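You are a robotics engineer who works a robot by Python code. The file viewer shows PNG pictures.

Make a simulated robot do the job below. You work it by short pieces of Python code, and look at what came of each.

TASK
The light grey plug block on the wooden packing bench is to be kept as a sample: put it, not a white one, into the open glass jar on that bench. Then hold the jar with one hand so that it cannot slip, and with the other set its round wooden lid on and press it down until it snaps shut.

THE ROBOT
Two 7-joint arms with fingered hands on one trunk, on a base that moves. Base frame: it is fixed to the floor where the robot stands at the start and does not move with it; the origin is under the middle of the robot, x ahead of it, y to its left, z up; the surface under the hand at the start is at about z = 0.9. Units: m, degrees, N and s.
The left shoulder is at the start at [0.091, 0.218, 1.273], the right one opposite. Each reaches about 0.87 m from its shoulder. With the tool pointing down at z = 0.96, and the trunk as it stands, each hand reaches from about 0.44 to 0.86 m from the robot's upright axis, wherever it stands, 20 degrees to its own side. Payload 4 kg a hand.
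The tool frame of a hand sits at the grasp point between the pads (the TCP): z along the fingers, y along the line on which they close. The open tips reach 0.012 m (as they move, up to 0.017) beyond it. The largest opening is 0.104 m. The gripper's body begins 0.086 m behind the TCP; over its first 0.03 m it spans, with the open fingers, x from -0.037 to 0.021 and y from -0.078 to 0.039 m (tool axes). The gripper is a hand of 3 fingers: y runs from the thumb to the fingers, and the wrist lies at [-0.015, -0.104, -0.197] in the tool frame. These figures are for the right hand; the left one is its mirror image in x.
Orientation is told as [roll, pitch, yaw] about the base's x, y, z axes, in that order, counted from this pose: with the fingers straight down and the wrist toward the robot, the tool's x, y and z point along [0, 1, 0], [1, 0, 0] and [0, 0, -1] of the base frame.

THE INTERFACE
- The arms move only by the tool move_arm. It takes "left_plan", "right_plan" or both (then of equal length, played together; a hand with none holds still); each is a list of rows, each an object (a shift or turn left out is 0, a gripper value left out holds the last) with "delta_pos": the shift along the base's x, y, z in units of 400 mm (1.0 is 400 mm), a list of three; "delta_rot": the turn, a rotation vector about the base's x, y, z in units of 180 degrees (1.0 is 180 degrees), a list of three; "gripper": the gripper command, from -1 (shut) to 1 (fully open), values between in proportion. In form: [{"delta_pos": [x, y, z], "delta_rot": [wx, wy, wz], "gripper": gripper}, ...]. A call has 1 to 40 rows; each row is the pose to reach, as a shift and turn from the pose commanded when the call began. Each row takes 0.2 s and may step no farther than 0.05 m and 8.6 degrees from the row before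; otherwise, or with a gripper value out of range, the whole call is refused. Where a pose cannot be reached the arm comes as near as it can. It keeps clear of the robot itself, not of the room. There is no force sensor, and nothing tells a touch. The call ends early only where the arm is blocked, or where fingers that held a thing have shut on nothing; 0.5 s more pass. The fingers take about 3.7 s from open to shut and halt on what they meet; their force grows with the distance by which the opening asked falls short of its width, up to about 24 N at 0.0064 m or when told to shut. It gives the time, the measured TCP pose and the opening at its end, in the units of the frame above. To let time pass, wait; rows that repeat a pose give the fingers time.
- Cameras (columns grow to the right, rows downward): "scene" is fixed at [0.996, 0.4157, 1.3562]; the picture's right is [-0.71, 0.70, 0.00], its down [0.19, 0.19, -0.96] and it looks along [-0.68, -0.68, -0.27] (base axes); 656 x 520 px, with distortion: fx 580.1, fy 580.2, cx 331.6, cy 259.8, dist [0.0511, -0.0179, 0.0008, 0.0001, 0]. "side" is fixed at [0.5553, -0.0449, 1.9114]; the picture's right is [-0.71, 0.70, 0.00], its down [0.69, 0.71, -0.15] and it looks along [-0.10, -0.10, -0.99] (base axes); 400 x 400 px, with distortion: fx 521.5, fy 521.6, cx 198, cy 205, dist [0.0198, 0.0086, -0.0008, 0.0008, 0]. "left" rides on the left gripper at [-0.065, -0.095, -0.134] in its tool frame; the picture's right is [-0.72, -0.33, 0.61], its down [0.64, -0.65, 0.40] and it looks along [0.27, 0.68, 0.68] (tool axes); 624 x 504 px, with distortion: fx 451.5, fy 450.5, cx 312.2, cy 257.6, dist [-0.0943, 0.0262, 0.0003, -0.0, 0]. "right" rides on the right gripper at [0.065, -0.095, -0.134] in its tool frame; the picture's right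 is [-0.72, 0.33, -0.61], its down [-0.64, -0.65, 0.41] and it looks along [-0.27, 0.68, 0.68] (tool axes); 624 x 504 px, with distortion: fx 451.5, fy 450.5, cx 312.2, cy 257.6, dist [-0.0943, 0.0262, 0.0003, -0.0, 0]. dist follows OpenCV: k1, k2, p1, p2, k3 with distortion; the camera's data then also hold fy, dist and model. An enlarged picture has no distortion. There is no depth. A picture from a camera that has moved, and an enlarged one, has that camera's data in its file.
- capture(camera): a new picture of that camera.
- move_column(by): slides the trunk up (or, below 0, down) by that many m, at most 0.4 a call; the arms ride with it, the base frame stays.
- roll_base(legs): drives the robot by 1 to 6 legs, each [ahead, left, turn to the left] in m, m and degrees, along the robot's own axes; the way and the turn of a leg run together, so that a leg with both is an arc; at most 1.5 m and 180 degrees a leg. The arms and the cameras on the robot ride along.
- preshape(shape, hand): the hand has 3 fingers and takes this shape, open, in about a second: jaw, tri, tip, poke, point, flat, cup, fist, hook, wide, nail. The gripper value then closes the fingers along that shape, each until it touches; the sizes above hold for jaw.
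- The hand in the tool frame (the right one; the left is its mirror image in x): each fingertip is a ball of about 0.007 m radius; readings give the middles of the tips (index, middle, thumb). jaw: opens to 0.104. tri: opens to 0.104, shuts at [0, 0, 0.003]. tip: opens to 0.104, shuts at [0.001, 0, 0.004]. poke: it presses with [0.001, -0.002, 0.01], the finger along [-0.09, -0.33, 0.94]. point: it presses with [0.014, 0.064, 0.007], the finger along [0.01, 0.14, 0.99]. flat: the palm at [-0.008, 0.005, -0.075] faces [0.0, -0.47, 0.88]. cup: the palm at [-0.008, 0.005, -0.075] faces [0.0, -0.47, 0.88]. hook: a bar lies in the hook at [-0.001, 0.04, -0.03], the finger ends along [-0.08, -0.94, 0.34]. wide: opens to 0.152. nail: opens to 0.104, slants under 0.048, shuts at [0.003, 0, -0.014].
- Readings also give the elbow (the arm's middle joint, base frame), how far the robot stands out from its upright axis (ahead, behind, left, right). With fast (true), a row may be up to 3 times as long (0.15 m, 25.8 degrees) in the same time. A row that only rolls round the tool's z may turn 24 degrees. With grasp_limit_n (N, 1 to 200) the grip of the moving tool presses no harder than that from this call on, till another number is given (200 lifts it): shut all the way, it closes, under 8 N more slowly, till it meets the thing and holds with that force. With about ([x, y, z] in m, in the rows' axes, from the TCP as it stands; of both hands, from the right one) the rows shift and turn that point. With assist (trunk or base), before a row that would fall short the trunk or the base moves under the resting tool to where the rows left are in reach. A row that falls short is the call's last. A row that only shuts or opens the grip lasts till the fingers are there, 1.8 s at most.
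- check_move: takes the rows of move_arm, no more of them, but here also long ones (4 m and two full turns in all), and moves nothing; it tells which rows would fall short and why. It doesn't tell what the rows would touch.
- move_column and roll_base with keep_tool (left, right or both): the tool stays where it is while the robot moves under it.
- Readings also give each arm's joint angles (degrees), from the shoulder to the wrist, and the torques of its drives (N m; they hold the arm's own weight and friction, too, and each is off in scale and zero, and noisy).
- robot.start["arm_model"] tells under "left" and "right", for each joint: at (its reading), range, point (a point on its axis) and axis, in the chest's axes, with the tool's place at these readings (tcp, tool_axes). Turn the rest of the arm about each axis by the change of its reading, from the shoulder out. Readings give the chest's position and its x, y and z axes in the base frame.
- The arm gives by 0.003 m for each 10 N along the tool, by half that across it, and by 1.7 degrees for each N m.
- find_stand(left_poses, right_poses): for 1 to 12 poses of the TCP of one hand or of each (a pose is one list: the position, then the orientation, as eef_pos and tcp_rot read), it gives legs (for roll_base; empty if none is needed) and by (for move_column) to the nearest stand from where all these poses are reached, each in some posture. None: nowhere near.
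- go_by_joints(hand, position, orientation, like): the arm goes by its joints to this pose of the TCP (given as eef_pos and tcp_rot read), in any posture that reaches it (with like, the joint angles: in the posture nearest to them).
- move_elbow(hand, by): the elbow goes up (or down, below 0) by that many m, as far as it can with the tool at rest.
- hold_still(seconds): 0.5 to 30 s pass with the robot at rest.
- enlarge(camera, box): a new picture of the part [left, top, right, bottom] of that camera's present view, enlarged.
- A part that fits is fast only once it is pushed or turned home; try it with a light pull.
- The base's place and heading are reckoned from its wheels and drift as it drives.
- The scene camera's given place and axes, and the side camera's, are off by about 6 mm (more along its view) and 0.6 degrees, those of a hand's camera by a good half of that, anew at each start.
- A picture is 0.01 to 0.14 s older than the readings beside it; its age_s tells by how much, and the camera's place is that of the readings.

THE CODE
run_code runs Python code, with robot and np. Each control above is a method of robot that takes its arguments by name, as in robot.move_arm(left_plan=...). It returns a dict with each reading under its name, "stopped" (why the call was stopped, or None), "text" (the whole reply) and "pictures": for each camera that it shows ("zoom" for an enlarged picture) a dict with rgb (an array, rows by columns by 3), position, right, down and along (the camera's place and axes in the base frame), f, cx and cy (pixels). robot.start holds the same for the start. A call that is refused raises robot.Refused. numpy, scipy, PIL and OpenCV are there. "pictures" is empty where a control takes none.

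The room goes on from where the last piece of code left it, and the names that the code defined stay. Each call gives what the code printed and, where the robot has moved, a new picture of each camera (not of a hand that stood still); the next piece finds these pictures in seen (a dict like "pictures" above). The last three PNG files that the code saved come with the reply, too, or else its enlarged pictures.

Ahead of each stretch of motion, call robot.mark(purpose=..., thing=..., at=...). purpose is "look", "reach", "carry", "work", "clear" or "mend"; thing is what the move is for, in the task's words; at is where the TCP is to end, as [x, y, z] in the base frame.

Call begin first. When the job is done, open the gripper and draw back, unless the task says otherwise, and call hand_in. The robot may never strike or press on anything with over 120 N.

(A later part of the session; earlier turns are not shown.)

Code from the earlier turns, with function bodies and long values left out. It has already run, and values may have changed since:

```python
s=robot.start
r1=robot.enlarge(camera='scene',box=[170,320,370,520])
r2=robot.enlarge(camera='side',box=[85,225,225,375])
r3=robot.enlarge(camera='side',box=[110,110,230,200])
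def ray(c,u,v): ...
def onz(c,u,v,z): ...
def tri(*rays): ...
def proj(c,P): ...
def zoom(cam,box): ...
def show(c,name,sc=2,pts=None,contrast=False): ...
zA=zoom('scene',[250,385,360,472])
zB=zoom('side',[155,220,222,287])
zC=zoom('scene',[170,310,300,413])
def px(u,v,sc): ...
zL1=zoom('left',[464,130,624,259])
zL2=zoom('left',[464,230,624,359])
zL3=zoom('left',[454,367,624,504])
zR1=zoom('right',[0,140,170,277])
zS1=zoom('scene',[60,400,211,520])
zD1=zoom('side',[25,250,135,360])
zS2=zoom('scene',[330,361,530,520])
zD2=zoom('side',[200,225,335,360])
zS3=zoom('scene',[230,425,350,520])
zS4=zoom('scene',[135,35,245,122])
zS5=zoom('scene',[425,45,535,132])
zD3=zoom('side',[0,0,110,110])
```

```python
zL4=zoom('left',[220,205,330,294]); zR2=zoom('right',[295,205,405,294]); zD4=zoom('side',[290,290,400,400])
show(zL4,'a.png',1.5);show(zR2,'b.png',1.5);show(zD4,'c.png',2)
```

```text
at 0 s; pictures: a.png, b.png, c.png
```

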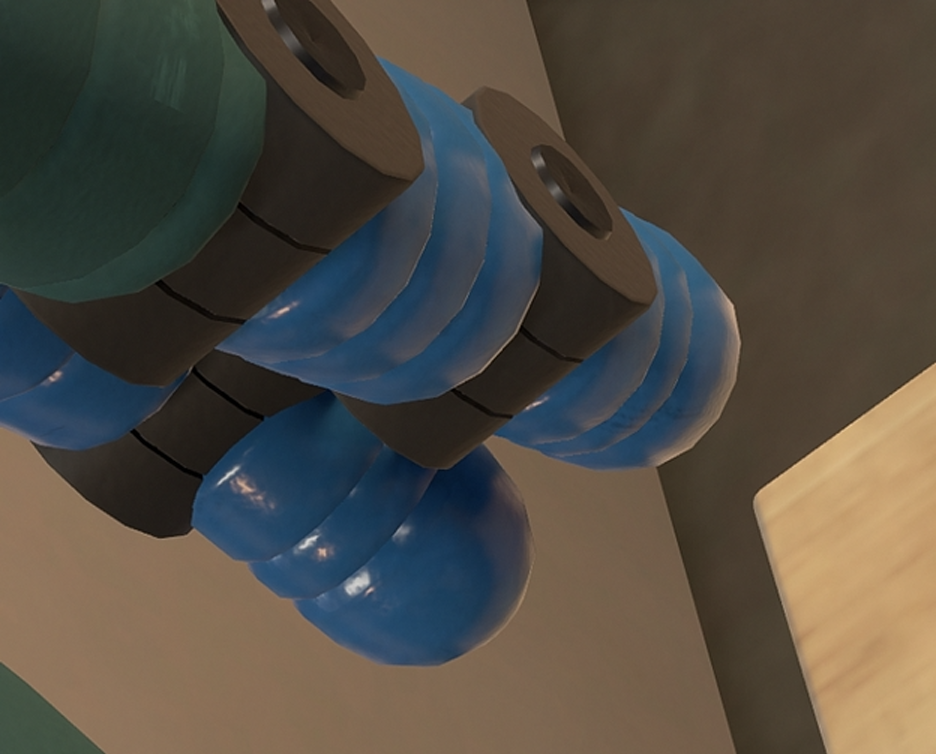

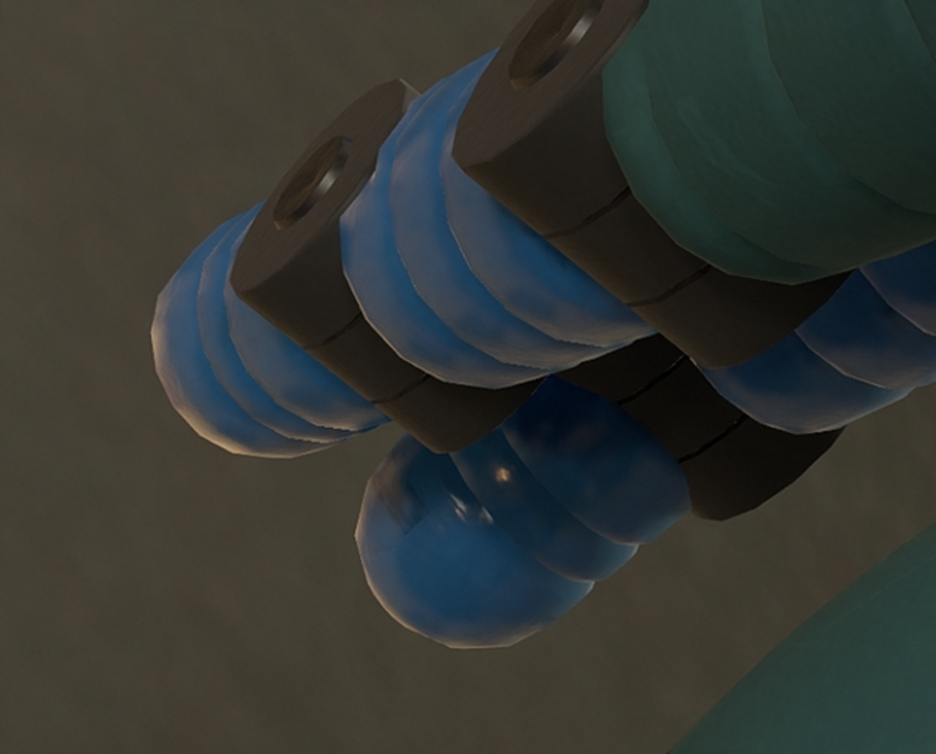

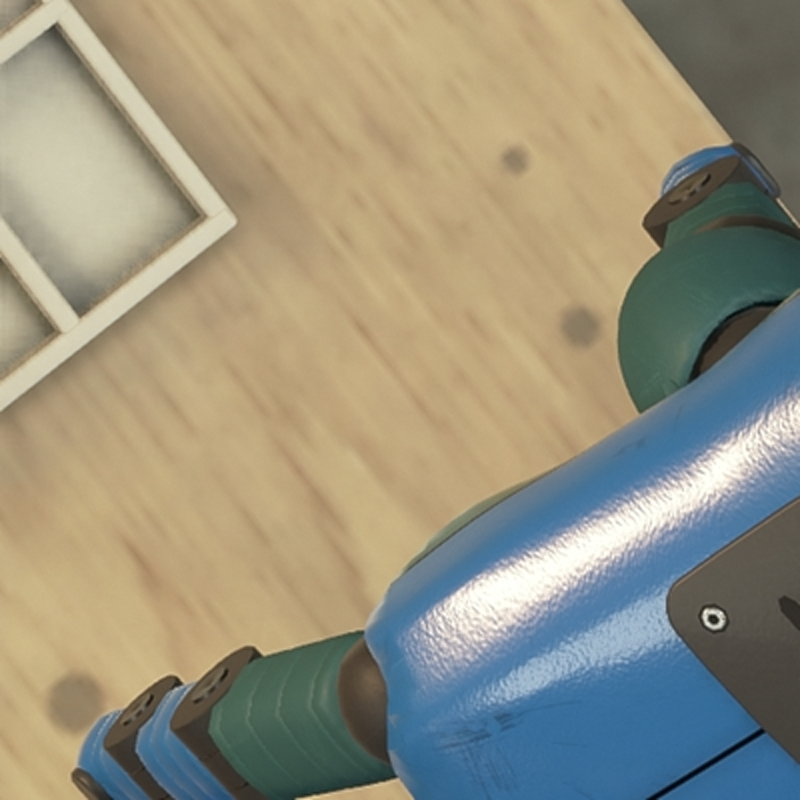

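```python
from scipy.spatial.transform import Rotation as Rot, Slerp
from scipy.optimize import least_squares
R0=np.array([[0,1,0],[1,0,0],[0,0,-1]],float).T
def Rt(rpy): return Rot.from_euler('xyz',rpy,degrees=True).as_matrix()@R0
def rpy(R): return Rot.from_matrix(R@R0.T).as_euler('xyz',degrees=True)
def tips(st,h): return np.array(st[h+'_eef_pos'])+np.array(st[h+'_fingertips'])@Rt(st[h+'_tcp_rot']).T
obs=[]; known={}; tablepts=set()
def O(name,cam,c,u,v,sc,sig=0.0004): obs.append((name,cam,{k:x for k,x in c.items() if k!='rgb'},px(u,v,sc),sig))
for n,cam,c,u,v,sc in [
('screwG','scene',zA,525,327,1.5),('screwG','side',zB,434,385,2),
('gcorner','scene',zA,628,276,1.5),('gcorner','side',zB,530,264,2),
('screwW','scene',zC,620,323,1.5),('screwW','side',r3['pictures']['zoom'],95.5,156.5,1),
('screwW2','scene',r1['pictures']['zoom'],443,109,1),('screwW2','side',r3['pictures']['zoom'],277.5,212,1),
('hole','left',zL1,601,352,1.5),('hole','right',zR1,98,153,1.5),('hole','scene',zS1,690,608,1.5),('hole','side',zD1,611,648,2),
('sdtip','right',zR1,746,672,1.5),('sdtip','scene',zS1,155,295,1.5),('sdtip','side',zD1,103,138,2),
('k1','left',zL1,580,515,1.5),('k1','side',zD1,729,667,2),
('k2','right',zR1,320,528,1.5),('k2','side',zD1,468,308,2),('k2','scene',zS1,578,457,1.5),
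('k3','right',zR1,630,697,1.5),('k3','side',zD1,220,122,2),('k3','scene',zS1,315,306,1.5),
('k4','left',zL3,346,325,1.5),('k4','side',zD2,433,769,2),
('k5','left',zL3,69,472,1.5),('k5','side',zD4,76,701,2),
('k6','scene',zS2,663,280,1.5),('k6','side',zD2,635,22,2),
('k7','scene',zS2,712,482,1.5),('k7','side',zD2,616,324,2),
('k8','scene',zS2,940,486,1.5),('k8','side',zD4,514,160,2),
('tx1','scene',zS2,355,424,1.5),('tx1','side',zD2,329,308,2),
('tx2','scene',zS2,550,556,1.5),('tx2','side',zD2,461,481,2),('tx2','left',zL3,806,482,1.5),
('tc1','scene',zS2,309,251,1.5),('tc1','side',zD2,319,39,2),
('tc2','scene',zS2,920,627,1.5),('tc2','side',zD2,723,565,2),
('tc3','left',zL3,342,373,1.5),('tc3','side',zD2,474,760,2),
('tc4','scene',zS2,38,368,1.5),('tc4','side',zD2,71,228,2),
]: O(n,cam,c,u,v,sc)
tablepts={'k1','k2','k3','k4','k5','k6','k7','k8'}
for h in ('left','right'):
    for i,p in enumerate(tips(s,h)): known[h[0]+'t%d'%i]=p
for n,cam,c,u,v,sc in [
('rt2','scene',zS4,870,535,1.5),('rt0','scene',zS4,277,540,1.5),('rt1','scene',zS4,212,546,1.5),
('lt2','scene',zS5,835,500,1.5),('lt0','scene',zS5,187,518,1.5),('lt1','scene',zS5,335,533,1.5),
('lt1','left',zL4,412,545,1.5),('lt0','left',zL4,618,350,1.5),('rt1','right',zR2,476,532,1.5),('rt0','right',zR2,272,340,1.5),
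('rt2','side',zD3,592,182,2),('rt0','side',zD3,55,705,2),('lt2','side',zD4,712,192,2),('lt0','side',zD4,122,760,2)]: O(n,cam,c,u,v,sc,0.0012)
cams=['scene','side','left','right']
def apply(c,x):
    A=np.stack([c['right'],c['down'],c['along']],1)
    B=A@Rot.from_rotvec(x[3:6]).as_matrix()
    d=dict(c); d['position']=c['position']+A@x[:3]; d['right'],d['down'],d['along']=B.T
    return d
corr={k:np.zeros(6) for k in cams}
def BA():
    names=sorted({o[0] for o in obs if o[0] not in known})
    P0=[tri(*[ray(o[2],*o[3]) for o in obs if o[0]==n])[0] for n in names]
    x0=np.r_[np.zeros(24),0.91,np.ravel(P0)]
    def f(x):
        r=[];P=dict(zip(names,x[25:].reshape(-1,3)));P.update(known)
        for n,cam,c,uv,sig in obs:
            i=cams.index(cam);cc=apply(c,x[6*i:6*i+6])
            r+=list((proj(cc,P[n])[0]-uv)/c['f']*((P[n]-cc['position'])@cc['along'])/sig)
        for i,cam in enumerate(cams):
            k=1 if i<2 else .55
            r+=list(x[6*i:6*i+3]/(k*np.array([.004,.004,.007])))+list(x[6*i+3:6*i+6]/(k*np.radians(.45)))
        for n in tablepts: r.append((P[n][2]-x[24])/.0002)
        return np.array(r)
    so=least_squares(f,x0,x_scale=0.001,loss='soft_l1',f_scale=2)
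    for i,cam in enumerate(cams):
        corr[cam]=so.x[6*i:6*i+6]; print(cam,corr[cam][:3],np.degrees(corr[cam][3:]))
    r=f(so.x); cov=np.linalg.inv(so.jac.T@so.jac)
    print('table',so.x[24],np.sqrt(cov[24,24]),'rms',np.sqrt(np.mean(r**2)))
    for j,o in enumerate(obs):
        if np.hypot(*r[2*j:2*j+2])>1.5: print('res',o[0],o[1],r[2*j:2*j+2]*o[4])
    return dict(zip(names,so.x[25:].reshape(-1,3))),so.x[24],dict(zip(names,np.sqrt(np.diag(cov))[25:].reshape(-1,3)))
P,zt,sd=BA()
for k in P: print(k,P[k],sd[k])
def C(c,cam): return apply(c,corr[cam])
```

```text
scene [ 0.0001  0.0053 -0.0029] [-0.3612  0.5946 -0.4109]
side [0.0024 0.0036 0.0012] [0.4936 0.0136 0.1911]
left [ 0.0004 -0.0012  0.0039] [ 0.2511  0.0616 -0.0905]
right [-0.0007  0.0002 -0.0007] [0.3555 0.1291 0.1194]
table 0.8991895854190297 0.0012641956735787436 rms 12.846078249160968
res k7 scene [ 0.0001 -0.0007]
res k8 scene [0.0523 0.0337]
res k8 side [-0.0116 -0.0014]
res lt2 side [-0.0002  0.0025]
gcorner [ 0.4961 -0.098   0.9171] [0.0011 0.0009 0.0013]
hole [ 0.739  -0.0873  0.9301] [0.0011 0.0009 0.0013]
k1 [ 0.7262 -0.0635  0.8992] [0.0012 0.0009 0.0013]
k2 [ 0.7122 -0.1781  0.8991] [0.0011 0.001  0.0013]
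k3 [ 0.726  -0.2598  0.8992] [0.0011 0.0011 0.0013]
k4 [0.5449 0.1482 0.8992] [0.0013 0.001  0.0013]
k5 [0.5498 0.2227 0.8992] [0.0014 0.0012 0.0013]
k6 [0.3276 0.0294 0.8991] [0.0014 0.0011 0.0013]
k7 [0.4032 0.0927 0.8991] [0.0013 0.001  0.0013]
k8 [0.3778 0.2    0.8995] [0.0157 0.0155 0.0013]
screwG [ 0.5207 -0.095   0.92  ] [0.0011 0.0009 0.0013]
screwW [ 0.4433 -0.3207  0.9204] [0.0011 0.0013 0.0015]
screwW2 [ 0.3906 -0.2219  0.9202] [0.0012 0.0011 0.0014]
sdtip [ 0.75   -0.2774  0.9045] [0.0011 0.0011 0.0013]
tc1 [ 0.4074 -0.0398  0.9118] [0.0012 0.001  0.0013]
tc2 [0.4351 0.1669 0.9114] [0.0013 0.0011 0.0014]
tc3 [0.5341 0.1531 0.9117] [0.0013 0.0011 0.0027]
tc4 [ 0.5073 -0.0527  0.9121] [0.0011 0.0009 0.0013]
tx1 [0.4664 0.0232 0.912 ] [0.0012 0.0009 0.0013]
tx2 [0.4753 0.0904 0.9115] [0.0012 0.0009 0.0013]
at 0 s; pictures: none, as the robot has not moved
```

```python
obs[:]=[o for o in obs if o[0]!='k8' and not(o[0]=='lt2' and o[1]=='side')]; tablepts.discard('k8')
P,zt,sd=BA()
print(P['screwG'])
zJ=zoom('side',[95,243,175,323]); zJ2=zoom('scene',[170,405,300,508]); zLd=zoom('side',[147,305,219,377])
show(zJ,'a.png',2,contrast=4);show(zJ2,'b.png',1.5,contrast=4);show(zC,'c.png',1.5,contrast=4)
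```

```text
scene [ 0.001   0.0046 -0.0029] [-0.4317  0.5641 -0.537 ]
side [0.0002 0.0014 0.0001] [0.3767 0.1939 0.1199]
left [ 0.0005 -0.0015  0.0027] [ 0.1346 -0.0198 -0.0236]
right [-0.0006  0.0001 -0.0012] [0.3223 0.0546 0.1175]
table 0.8982226970062758 0.0012602567693259595 rms 0.3618516029992236
[ 0.5199 -0.0944  0.9195]
at 0 s; pictures: a.png, b.png, c.png
```

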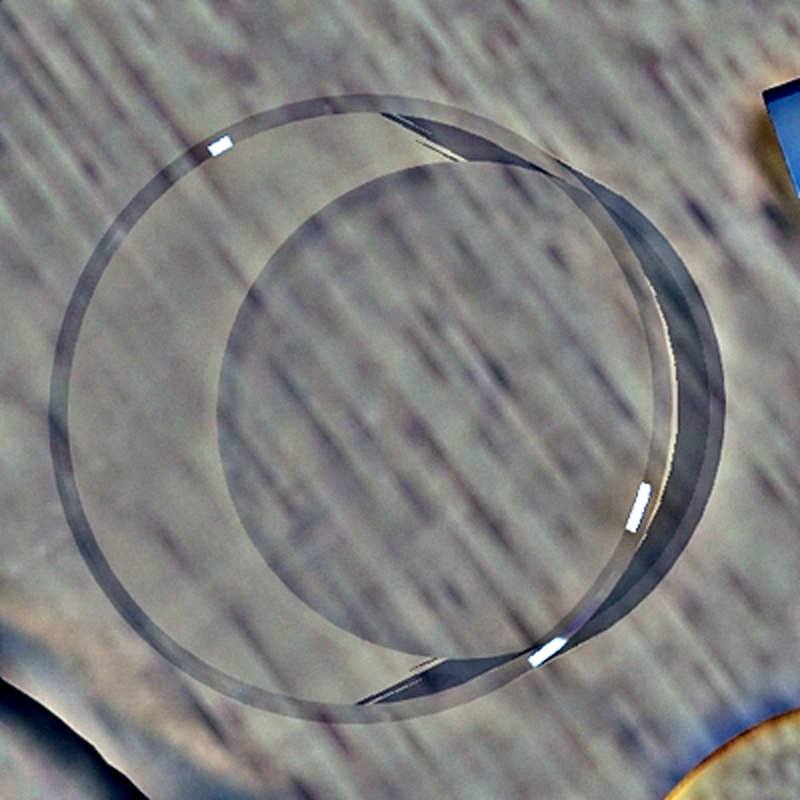

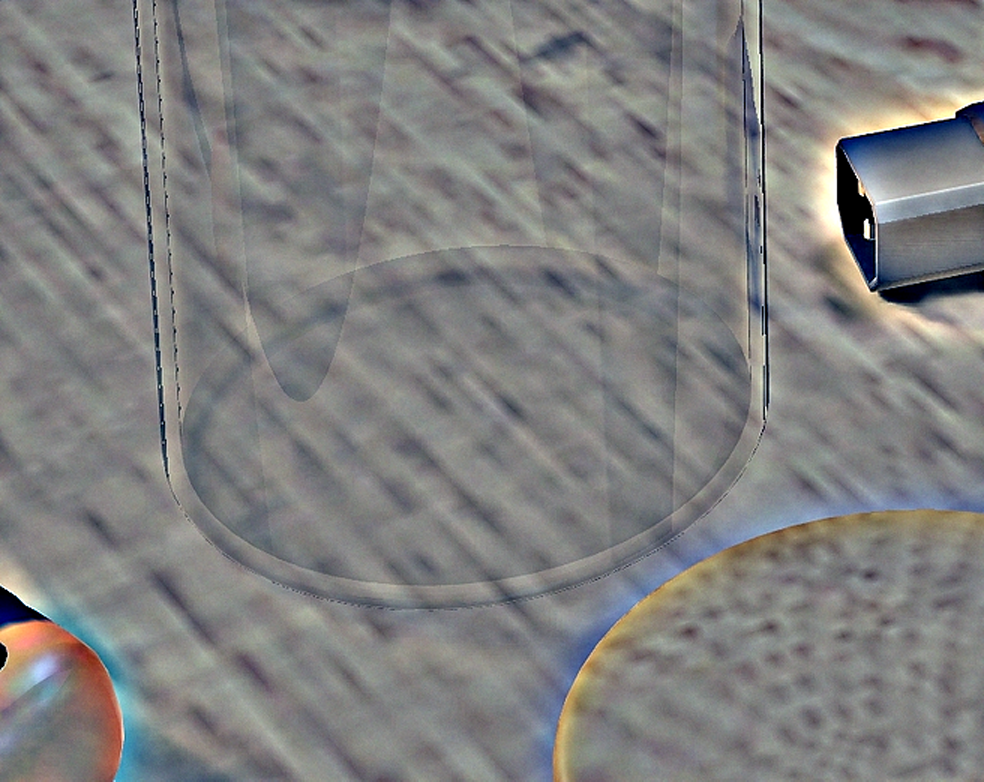

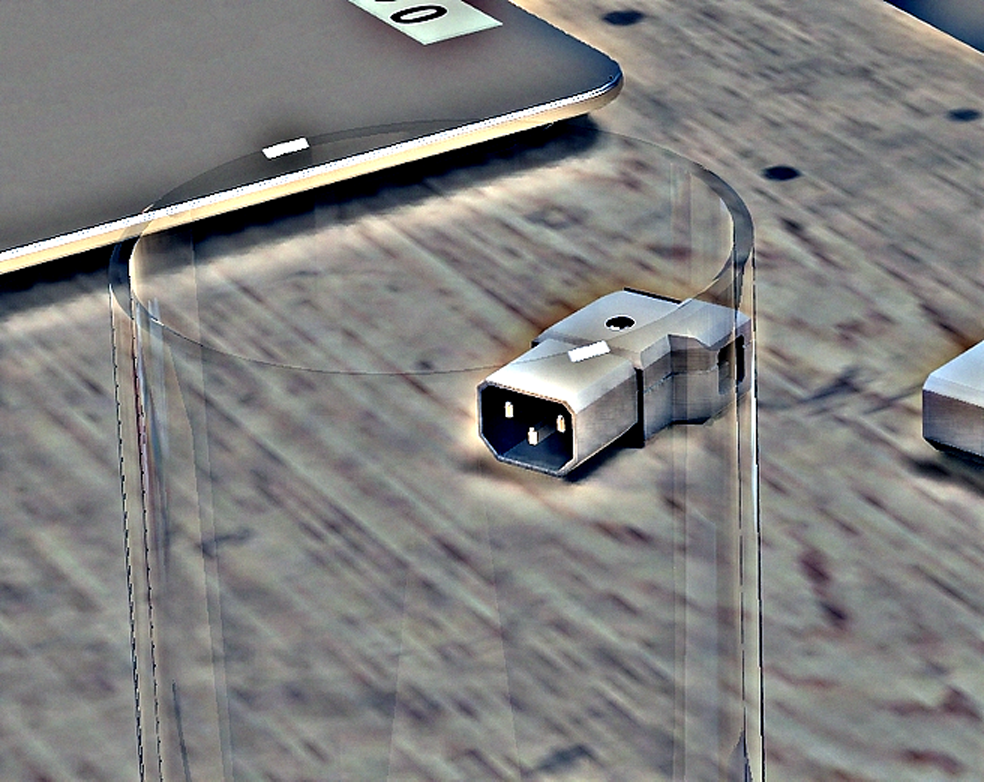

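```python
def fitcirc(data,x0,fixz=None):
    def f(x):
        z=x[2] if fixz is None else fixz
        r=[]
        for c,sc,pts in data:
            for u,v in pts:
                p=onz(c,*px(u,v,sc),z); r.append(np.hypot(*(p[:2]-x[:2]))-x[3])
        return np.r_[r,1e-6*(x[2]-x0[2])]
    so=least_squares(f,x0); return so.x,np.abs(so.fun).max()
def circ(x,n=60):
    a=np.linspace(0,2*np.pi,n,endpoint=False); return np.stack([x[0]+x[3]*np.cos(a),x[1]+x[3]*np.sin(a),np.full(n,x[2])],1)
rimO,e=fitcirc([(C(zJ,'side'),2,[(49,410),(362,93),(362,724),(671,410),(140,189),(140,633)]),(C(zC,'scene'),1.5,[(109,275),(753,230),(440,120)]),(C(zL1,'left'),1.5,[(728,225),(865,2)]),(C(zR1,'right'),1.5,[(221,215),(0,421)])],[.63,-.11,1.05,.05]);print(rimO,e)
rimI,e=fitcirc([(C(zJ,'side'),2,[(68,410),(362,112),(362,705),(653,410)]),(C(zC,'scene'),1.5,[(129,272),(734,232),(400,373)])],[.63,-.11,1.05,.05]);print(rimI,e)
flo,e=fitcirc([(C(zJ,'side'),2,[(217,410),(465,161),(465,660),(709,410)]),(C(zJ2,'scene'),1.5,[(183,440),(500,246),(751,385),(430,585)])],[.63,-.11,.9,.05]);print(flo,e)
show(zLd,'a.png',2)
lid,e=fitcirc([(C(r2['pictures']['zoom'],'side'),1,[(200.5,308),(345,308),(273,235),(273,382)]),(C(zS3,'scene'),1.5,[(108,660),(863,620),(510,388)]),(C(zL2,'left'),1.5,[(293,355),(560,128),(345,222)])],[.65,0,.92,.05]);print(lid,e)
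show(C(zL2,'left'),'b.png',1.5,np.r_[circ(lid),circ(lid-[0,0,.01,0]),circ(lid-[0,0,.02,0])])
show(C(zS3,'scene'),'c.png',1.5,np.r_[circ(lid),circ(lid-[0,0,.01,0]),circ(lid-[0,0,.02,0])])
for u,v in [(196,385),(250,544),(328,325),(391,503),(530,264),(605,470),(500,507),(456,481)]: print(onz(C(zB,'side'),*px(u,v,2),.916))
```

```text
[ 0.6295 -0.119   1.0631  0.0499] 0.0008254827132080991
[ 0.6294 -0.1191  1.063   0.047 ] 0.00015932866836031873
[ 0.6294 -0.1191  0.9031  0.0469] 0.0002065310098636891
[0.6452 0.0098 0.922  0.0497] 0.0005392519195043799
[ 0.5468 -0.1212  0.916 ]
[ 0.5582 -0.0971  0.916 ]
[ 0.5251 -0.1133  0.916 ]
[ 0.5377 -0.086   0.916 ]
[ 0.4953 -0.0976  0.916 ]
[ 0.5098 -0.0659  0.916 ]
[ 0.5258 -0.0734  0.916 ]
[ 0.5279 -0.0812  0.916 ]
at 0 s; pictures: a.png, b.png, c.png
```

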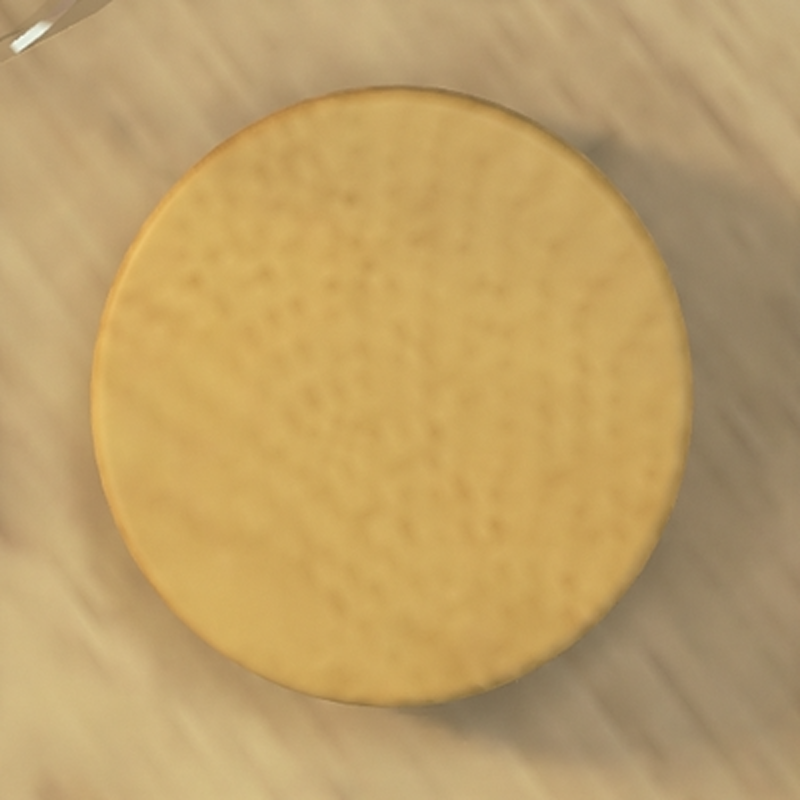

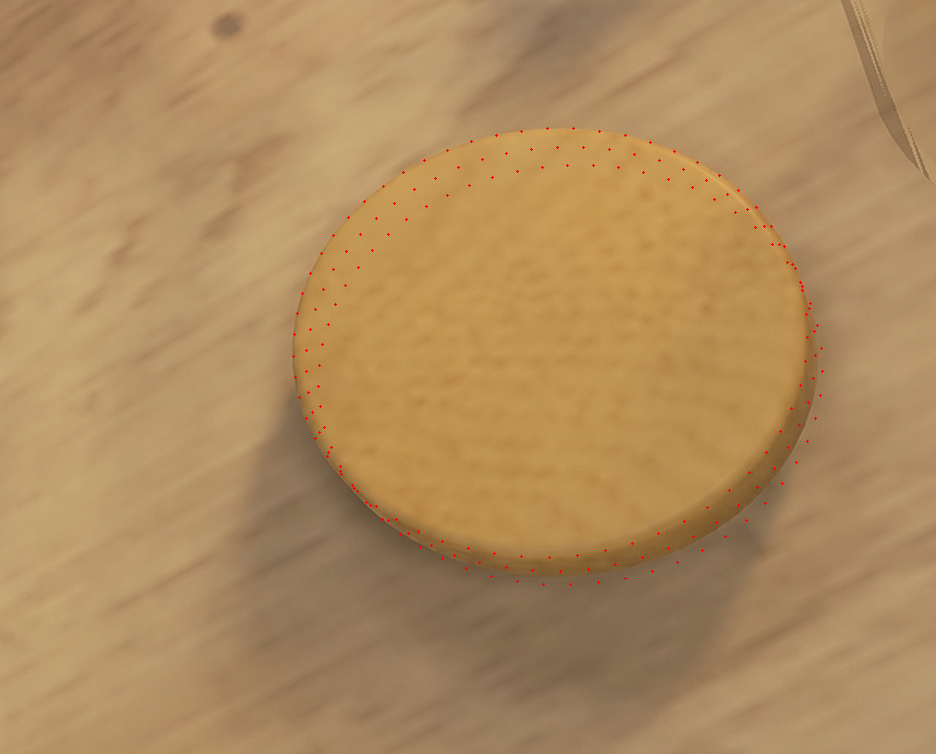

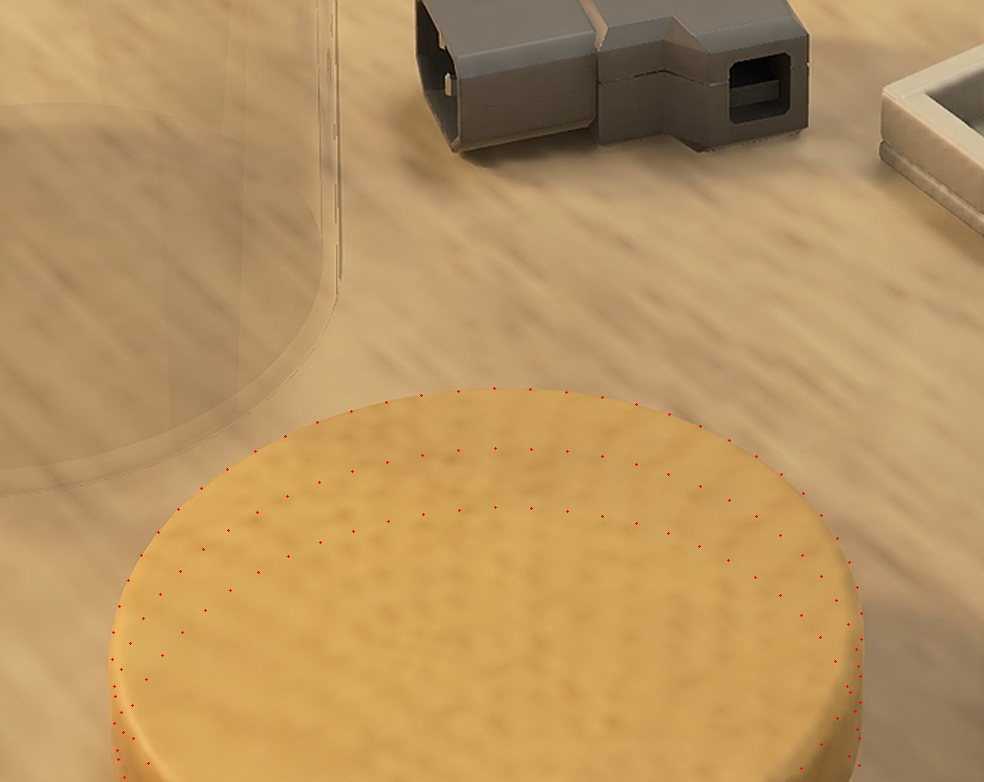

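```python
from scipy.interpolate import PchipInterpolator
JAR=np.array([.6294,-.1191]); ZT=.8985
cmd={h:(np.array(s[h+'_eef_pos'],float),Rt(s[h+'_tcp_rot'])) for h in ('left','right')}
grip={'left':1.,'right':1.}
def dense(h,wps):
    ps=[cmd[h][0]]+[np.array(w[0],float) for w in wps]; Rs=[cmd[h][1]]+[w[1] for w in wps]; gs=[grip[h]]+[w[2] for w in wps]
    d=[max(np.linalg.norm(ps[i+1]-ps[i])/.05,np.degrees(Rot.from_matrix(Rs[i+1]@Rs[i].T).magnitude())/8.6,1e-3) for i in range(len(wps))]
    t=np.r_[0,np.cumsum(d)];L=t[-1];t=t/L
    fp=PchipInterpolator(t,np.array(ps)); sl=Slerp(t,Rot.from_matrix(np.array(Rs)))
    return (lambda u:(fp(u),sl(u).as_matrix(),float(np.interp(u,t,gs)))),L
def ease(n):
    v=np.minimum(1,np.minimum((np.arange(n)+1)/2.5,(n-np.arange(n))/3.5)); return np.clip(np.cumsum(v)/v.sum(),0,1)
def torows(h,poses):
    p0,Rc=cmd[h]
    return [{'delta_pos':((p-p0)/.4).tolist(),'delta_rot':(Rot.from_matrix(R@Rc.T).as_rotvec()/np.pi).tolist(),'gripper':float(np.clip(g,-1,1))} for p,R,g in poses]
def plan(speed=.8,n=None,**W):
    F={h:dense(h,w) for h,w in W.items()}
    if n is None: n=int(np.ceil(max(L for _,L in F.values())/speed))+2
    while True:
        out={h:[F[h][0](u) for u in ease(n)] for h in F}
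        ok=True
        for h,ps in out.items():
            q=[cmd[h]]+ps
            for a,b in zip(q,q[1:]):
                if np.linalg.norm(a[0]-b[0])>.049 or np.degrees(Rot.from_matrix(a[1]@b[1].T).magnitude())>8.4: ok=False
        if ok: return out
        n+=1
def check(pl): 
    r=robot.check_move(**{h+'_plan':torows(h,p) for h,p in pl.items()}); print(r['text']); return r
def rep(r,hs=('left','right')):
    print('t',r['t'],'stopped',r['stopped'])
    for h in hs:
        print(h,r[h+'_eef_pos'],r[h+'_tcp_rot'],'cmd',cmd[h][0],rpy(cmd[h][1]),'gap',r[h+'_finger_gap'],r[h+'_fingertips'],'\n  q',r[h+'_joint angles'],'tau',r[h+'_joint torques'],'elbow',r[h+'_elbow'])
    print('chest',r['chest position'])
def go(pl,**kw):
    global last
    r=robot.move_arm(**{h+'_plan':torows(h,p) for h,p in pl.items()},**kw)
    for h,p in pl.items(): cmd[h]=(np.array(p[-1][0]),p[-1][1]); grip[h]=p[-1][2]
    last=r; rep(r,list(pl))
    if r['stopped']: print(r['text'])
    return r
def G(w,full=.104): return 2*w/full-1
def about(axis,deg): return Rot.from_rotvec(np.array(axis,float)/np.linalg.norm(axis)*np.radians(deg)).as_matrix()
Rb0=Rt([0,0,64.5]); Rb=about(Rb0[:,1],-10)@Rb0
print(Rb, rpy(Rb))
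pb=np.array([.5280,-.0980,.9125])
hov=pb-Rb[:,2]*.055
pl=plan(right=[(pb-Rb[:,2]*.17+[0,-.01,0],Rb,G(.06)),(hov,Rb,G(.056))])
print(len(pl['right'])); check(pl)
def Rside(phi,pitch):
    f=np.radians(phi); z=np.array([np.cos(f),np.sin(f),0]); x=np.array([0,0,1.]); y=np.cross(z,x)
    return about(y,-pitch)@np.stack([x,y,z],1)
print(Rside(75,20))
Rin=about(Rt([0,0,50])[:,0],20)@Rt([0,0,50]); print(Rin)
check({'right':[(hov,Rb,0),(pb,Rb,0),(pb+[-.02,0,.19],Rb,0),(np.r_[JAR,1.11],Rin,0),(np.r_[JAR,.96],Rin,0),(np.r_[JAR,1.11],Rin,0),(np.r_[JAR,.99]-Rside(75,20)[:,2]*.11,Rside(75,20),0),(np.r_[JAR,.99],Rside(75,20),0)]})
for yaw in (0,-30,-60):
    Rl=Rt([0,0,yaw]); check({'left':[(np.array([.645,.01,1.0]),Rl,0),(np.array([.645,.01,.918]),Rl,0),(np.array([.645,.01,1.11]),Rl,0),(np.r_[JAR,1.11],Rl,0),(np.r_[JAR,1.06],Rl,0)]})
```

```text
[[-0.8889  0.4305  0.1567]
 [ 0.424   0.9026 -0.0748]
 [-0.1736 -0.     -0.9848]] [-10.    0.   64.5]
15
every row is in reach
right fingertips at the last pose, as now bent (base frame): [[0.538, -0.038, 0.965], [0.554, -0.045, 0.967], [0.493, -0.146, 0.967]]
[[ 0.0885  0.9659  0.2432]
 [ 0.3304 -0.2588  0.9077]
 [ 0.9397  0.     -0.342 ]]
[[-0.766   0.604  -0.2198]
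 [ 0.6428  0.7198 -0.262 ]
 [-0.     -0.342  -0.9397]]
right hand would fall short: row 3, 4, 5, 6, 7 (row 3: joint 7 at its end (1 is at the shoulder); short by 0.023 m and 0.0 degrees; another posture of the arm reaches the last pose; with assist the robot looks for a place from which the rows are in reach)
right fingertips at the last pose, as now bent (base frame): [[0.685, -0.129, 0.997], [0.685, -0.134, 0.981], [0.571, -0.101, 0.991]]
every row is in reach
left fingertips at the last pose, as now bent (base frame): [[0.685, -0.124, 1.059], [0.686, -0.107, 1.058], [0.568, -0.118, 1.06]]
every row is in reach
left fingertips at the last pose, as now bent (base frame): [[0.675, -0.152, 1.059], [0.684, -0.138, 1.058], [0.576, -0.089, 1.06]]
every row is in reach
left fingertips at the last pose, as now bent (base frame): [[0.651, -0.171, 1.059], [0.666, -0.164, 1.058], [0.598, -0.067, 1.06]]
at 0 s; pictures: scene, side
```

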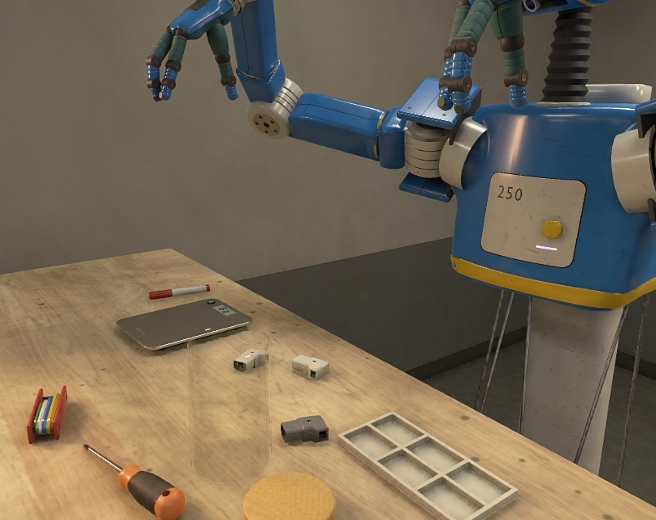

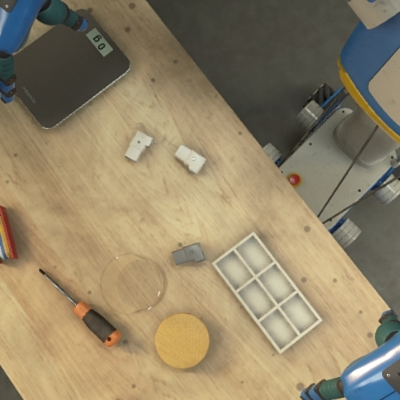

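```python
AM=s['arm_model']
def fk(h,q,st=None,full=False):
    st=st or s
    m=AM[h];R=np.eye(3);t=np.zeros(3);pts=[]
    for i in range(7):
        p=np.array(m['point'][i]);pts.append(R@p+t)
        Ri=about(m['axis'][i],q[i]-m['at'][i]); t=t+R@(p-Ri@p);R=R@Ri
    A=np.array(st['chest axes']).T;c=np.array(st['chest position'])
    pos=c+A@(R@np.array(m['tcp'])+t);RR=A@R@np.array(m['tool_axes']).T
    if full: return pos,RR,c+np.array(pts)@A.T
    return pos,RR
def ik(h,p,R,q0,w=1e-4,st=None):
    rg=np.array(AM[h]['range'])
    def f(q):
        a,B=fk(h,q,st);return np.r_[(a-p)*10,Rot.from_matrix(B@R.T).as_rotvec()*3,w*(q-q0)]
    so=least_squares(f,np.clip(q0,rg[:,0]+1,rg[:,1]-1),bounds=(rg[:,0],rg[:,1]))
    return so.x,np.linalg.norm(so.fun[:6])
print(fk('right',s['right_joint angles'])[0])
seq=[(pb-Rb[:,2]*.25+[0,-.03,0],Rb),(hov,Rb),(pb,Rb),(pb+[-.02,0,.19],Rb),(np.r_[JAR,1.11],Rin),(np.r_[JAR,.96],Rin),(np.r_[JAR,1.11],Rin),(np.r_[JAR,.99]-Rside(75,20)[:,2]*.11,Rside(75,20)),(np.r_[JAR,.99],Rside(75,20))]
for q in (np.array(s['right_joint angles']),np.array([64,84,-13,104,86,-104,33.])):
    print()
    for p,R in seq:
        q,e=ik('right',p,R,q,1e-3); print(q.round(0),round(e,3),fk('right',q,full=True)[2][[3,5]].round(3).tolist())
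```

```text
[ 0.4997 -0.3488  1.3496]

[  78.   75.  -58.  127.  -91.   60. -172.] 0.153 [[0.28, -0.474, 1.319], [0.415, -0.184, 1.354]]
[  67.   65.  -78.  118. -115.   40. -172.] 0.002 [[0.31, -0.454, 1.245], [0.457, -0.18, 1.164]]
[  64.   61.  -83.  112. -120.   34. -172.] 0.001 [[0.316, -0.445, 1.222], [0.465, -0.184, 1.109]]
[ 100.   74.  -95.  124.  -93.   38. -172.] 0.064 [[0.287, -0.45, 1.379], [0.44, -0.18, 1.298]]
[  86.   52.  -70.   87.  -89.   76. -172.] 0.384 [[0.371, -0.373, 1.305], [0.587, -0.136, 1.328]]
[  84.   48.  -92.   84.  -90.   54. -172.] 0.32 [[0.38, -0.359, 1.28], [0.591, -0.138, 1.18]]
[  85.   51.  -70.   87.  -90.   76. -172.] 0.384 [[0.371, -0.373, 1.304], [0.588, -0.136, 1.329]]
[  21.   72.  -38.  104.  -64.    6. -150.] 0.003 [[0.173, -0.516, 1.156], [0.453, -0.376, 1.081]]
[  45.   64.  -70.  101.  -44.  -12. -164.] 0.005 [[0.261, -0.477, 1.169], [0.479, -0.277, 1.043]]

[ 55.  58. -27. 124.  82. -82.   1.] 0.001 [[0.306, -0.45, 1.202], [0.426, -0.195, 1.356]]
[ 38.  51. -41. 117.  60. -64.  -8.] 0.001 [[0.273, -0.437, 1.109], [0.457, -0.18, 1.164]]
[ 35.  49. -45. 111.  57. -58. -12.] 0.0 [[0.262, -0.432, 1.088], [0.466, -0.184, 1.109]]
[ 51.  56. -33. 122.  74. -76.  -2.] 0.001 [[0.304, -0.445, 1.176], [0.446, -0.184, 1.299]]
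[ 72.  40. -43.  77.  76. -94.  -5.] 0.003 [[0.385, -0.343, 1.225], [0.621, -0.152, 1.331]]
[ 60.  37. -48.  75.  69. -80.  -8.] 0.0 [[0.365, -0.345, 1.154], [0.621, -0.152, 1.181]]
[ 72.  40. -43.  77.  76. -94.  -5.] 0.0 [[0.385, -0.343, 1.226], [0.621, -0.152, 1.331]]
[  9.  22.  12. 104.  69. -56.  35.] 0.003 [[0.153, -0.35, 0.967], [0.453, -0.376, 1.081]]
[ 12.  12.   2. 100.  56. -49.  36.] 0.001 [[0.171, -0.289, 0.952], [0.479, -0.276, 1.043]]
at 0 s; pictures: none, as the robot has not moved
```

```python
def Rins(yaw,t): R=Rt([0,0,yaw]); return about(R[:,0],t)@R
for yaw in (30,15,0):
  for phi in (75,60):
    Rin=Rins(yaw,20);Rs=Rside(phi,20)
    seq=[(pb-Rb[:,2]*.17+[0,-.01,0],Rb),(hov,Rb),(pb,Rb),(pb-Rb[:,2]*.10,Rb),(pb+[-.01,0,.19],Rins(45,5)),(np.r_[JAR,1.11],Rin),(np.r_[JAR,.96],Rin),(np.r_[JAR,1.11],Rin),(np.r_[JAR,1.11]+[-.05,-.12,0],Rside(phi,45)),(np.r_[JAR,.99]-Rs[:,2]*.11,Rs),(np.r_[JAR,.99],Rs)]
    print(yaw,phi); check({'right':[(p,R,0) for p,R in seq]})
q=np.array(s['right_joint angles'])
for p,R in seq:
    q,e=ik('right',p,R,q,1e-3); print(q.round(0),round(e,3),fk('right',q,full=True)[2][[3,5]].round(3).tolist())
print('left')
for yaw in (0,-30,-60):
    q=np.array(s['left_joint angles']);Rl=Rt([0,0,yaw])
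    for p in [(.645,.01,1.0),(.645,.01,.918),(.645,.01,1.11),np.r_[JAR,1.11],np.r_[JAR,1.06]]:
        q,e=ik('left',np.array(p),Rl,q,1e-3); print(yaw,q.round(0),round(e,3),fk('left',q,full=True)[2][[3,5]].round(3).tolist())
```

```text
30 75
every row is in reach
right fingertips at the last pose, as now bent (base frame): [[0.685, -0.129, 0.997], [0.685, -0.134, 0.981], [0.571, -0.101, 0.991]]
30 60
every row is in reach
right fingertips at the last pose, as now bent (base frame): [[0.68, -0.143, 0.997], [0.679, -0.148, 0.981], [0.578, -0.087, 0.991]]
15 75
every row is in reach
right fingertips at the last pose, as now bent (base frame): [[0.685, -0.129, 0.997], [0.685, -0.134, 0.981], [0.571, -0.101, 0.991]]
15 60
every row is in reach
right fingertips at the last pose, as now bent (base frame): [[0.68, -0.143, 0.997], [0.679, -0.148, 0.981], [0.578, -0.087, 0.991]]
0 75
every row is in reach
right fingertips at the last pose, as now bent (base frame): [[0.685, -0.129, 0.997], [0.685, -0.134, 0.981], [0.571, -0.101, 0.991]]
0 60
every row is in reach
right fingertips at the last pose, as now bent (base frame): [[0.68, -0.143, 0.997], [0.679, -0.148, 0.981], [0.578, -0.087, 0.991]]
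[  78.   72.  -73.  125. -100.   48. -172.] 0.034 [[0.294, -0.465, 1.308], [0.436, -0.179, 1.276]]
[  67.   65.  -79.  118. -115.   40. -172.] 0.001 [[0.31, -0.454, 1.246], [0.457, -0.18, 1.164]]
[  64.   61.  -83.  112. -120.   34. -172.] 0.0 [[0.316, -0.445, 1.222], [0.465, -0.184, 1.109]]
[  73.   68.  -78.  121. -109.   42. -171.] 0.001 [[0.308, -0.457, 1.276], [0.45, -0.176, 1.208]]
[  83.   70.  -73.  118.  -94.   57. -155.] 0.001 [[0.309, -0.449, 1.323], [0.467, -0.17, 1.308]]
[  92.   51.  -80.   83.  -92.   78. -128.] 0.002 [[0.372, -0.362, 1.334], [0.599, -0.134, 1.331]]
[  81.   46.  -86.   82. -102.   65. -124.] 0.001 [[0.381, -0.357, 1.263], [0.599, -0.134, 1.181]]
[  92.   51.  -79.   83.  -92.   78. -128.] 0.0 [[0.372, -0.362, 1.333], [0.599, -0.134, 1.331]]
[  57.   94.  -64.  127. -137.   38.  -58.] 0.007 [[0.18, -0.526, 1.309], [0.414, -0.317, 1.239]]
[   5.   60.  -22.  119. -164.   24.  -60.] 0.005 [[0.122, -0.496, 1.086], [0.392, -0.322, 1.081]]
[  12.   33.  -22.  108. -164.   32.  -82.] 0.004 [[0.167, -0.386, 0.99], [0.444, -0.232, 1.043]]
left
0 [ 72.  34. -68.  90.  44. -77.  72.] 0.002 [[0.392, 0.31, 1.202], [0.541, 0.025, 1.197]]
0 [ 66.  31. -72.  85.  37. -70.  74.] 0.0 [[0.384, 0.302, 1.162], [0.541, 0.025, 1.115]]
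0 [ 80.  37. -61.  91.  53. -85.  68.] 0.001 [[0.399, 0.309, 1.257], [0.541, 0.025, 1.307]]
0 [ 88.  17. -64.  76.  51. -87.  73.] 0.001 [[0.411, 0.194, 1.265], [0.525, -0.104, 1.307]]
0 [ 84.  16. -67.  76.  47. -84.  75.] 0.0 [[0.41, 0.196, 1.239], [0.525, -0.104, 1.257]]
-30 [ 68.  39. -63.  89.  56. -61.  36.] 0.002 [[0.38, 0.34, 1.193], [0.562, 0.075, 1.197]]
-30 [ 62.  35. -67.  84.  50. -53.  36.] 0.0 [[0.371, 0.331, 1.153], [0.562, 0.075, 1.115]]
-30 [ 77.  41. -57.  90.  65. -70.  34.] 0.001 [[0.389, 0.339, 1.246], [0.562, 0.075, 1.307]]
-30 [ 84.  23. -61.  79.  60. -72.  42.] 0.001 [[0.412, 0.233, 1.254], [0.546, -0.054, 1.307]]
-30 [ 80.  23. -64.  79.  56. -68.  43.] 0.0 [[0.409, 0.235, 1.228], [0.547, -0.054, 1.257]]
-60 [ 64.  35. -53.  79.  77. -61. -12.] 0.004 [[0.376, 0.331, 1.169], [0.606, 0.108, 1.197]]
-60 [ 58.  32. -56.  73.  75. -54. -17.] 0.0 [[0.365, 0.321, 1.132], [0.606, 0.108, 1.115]]
-60 [ 73.  38. -49.  80.  83. -70.  -9.] 0.001 [[0.389, 0.331, 1.224], [0.606, 0.108, 1.307]]
-60 [ 80.  22. -54.  71.  77. -67.   0.] 0.001 [[0.41, 0.235, 1.235], [0.59, -0.021, 1.307]]
-60 [ 76.  22. -56.  71.  74. -63.  -0.] 0.0 [[0.406, 0.238, 1.209], [0.59, -0.021, 1.257]]
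at 0 s; pictures: scene, side
```

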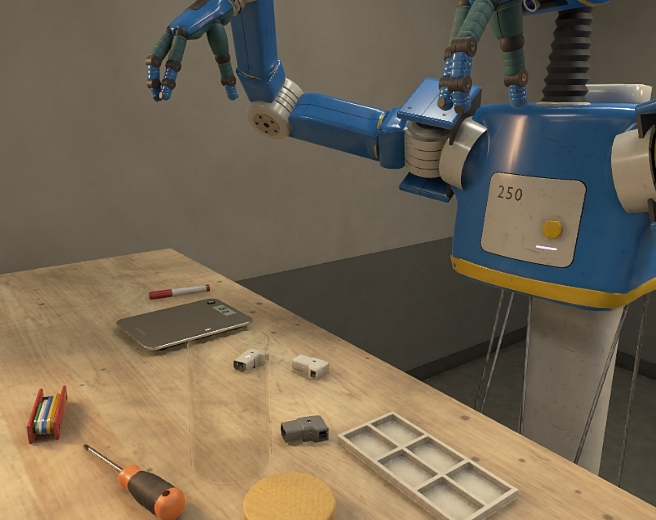

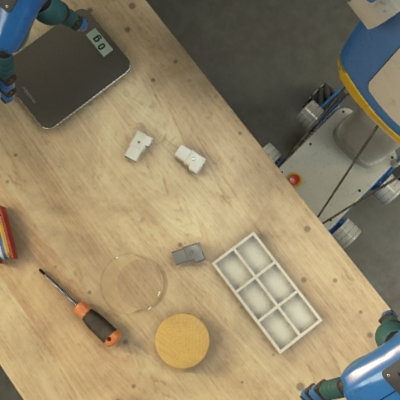

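```python
pl=plan(right=[(pb-Rb[:,2]*.19+[0,-.03,0],Rt([-8,0,50]),G(.06)),(hov,Rb,G(.056))])
check(pl)
robot.mark(purpose='reach',thing='light grey plug block',at=pb.tolist())
r=go(pl)
```

```text
every row is in reach
right fingertips at the last pose, as now bent (base frame): [[0.538, -0.038, 0.965], [0.554, -0.045, 0.967], [0.493, -0.146, 0.967]]
t 4.0 stopped None
right [0.5176, -0.0919, 0.9697] [-10.1, -0.3, 64.6] cmd [ 0.5194 -0.0939  0.9667] [-10.    0.   64.5] gap 0.0561 [[0.0059, 0.0348, 0.0042], [-0.0116, 0.0352, 0.0041], [0.0007, -0.0363, 0.003]] 
  q [66.2, 65.1, -76.8, 118.7, -115.2, 41.0, -171.7] tau [8.92, 6.5, 8.69, 1.63, -0.17, -0.74, 0.0] elbow [0.3074, -0.4557, 1.2454]
chest [0.0037, -0.0, 1.2506]
at 4 s; pictures: scene, right, side
```

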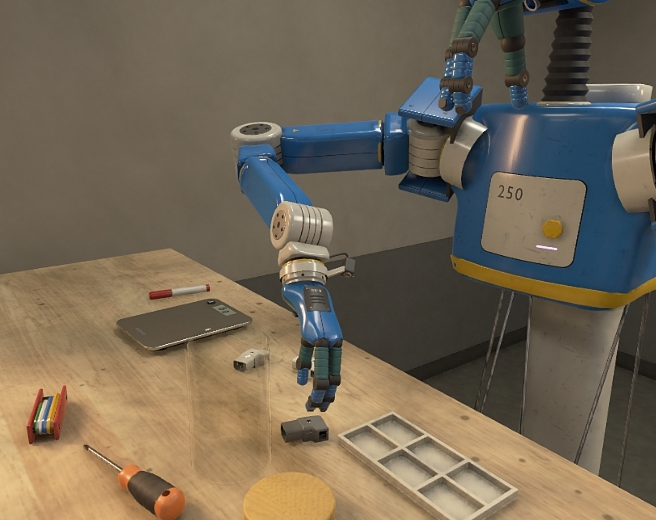

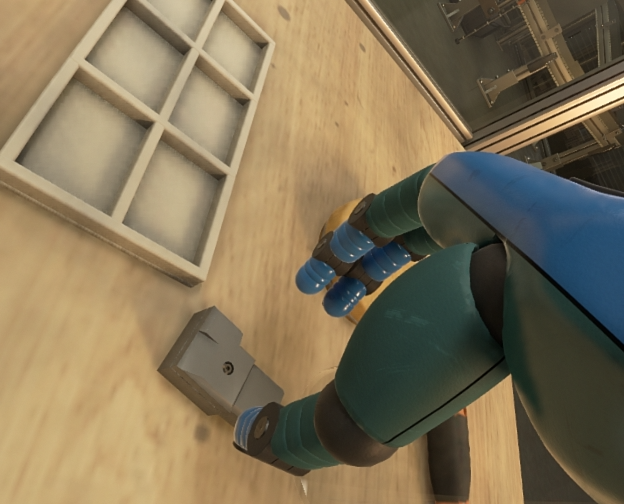

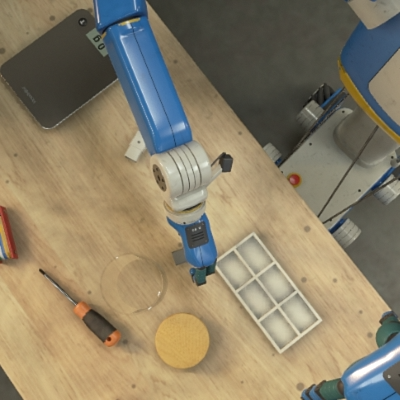

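```python
st1=last
zR3=zoom('right',[130,250,380,452]); zS6=zoom('scene',[262,365,372,452]); 
show(C(zR3,'right'),'a.png',1.5,np.r_[[P['screwG'],P['gcorner'],P['tc4']],tips(st1,'right')])
show(C(zS6,'scene'),'b.png',1.5,np.r_[[P['screwG'],P['gcorner'],P['tc4']],tips(st1,'right')])
zR4=zoom('right',[0,0,310,250])
show(C(zR4,'right'),'c.png',1.5,np.array(list(P.values())))
```

```text
at 4 s; pictures: a.png, b.png, c.png
```

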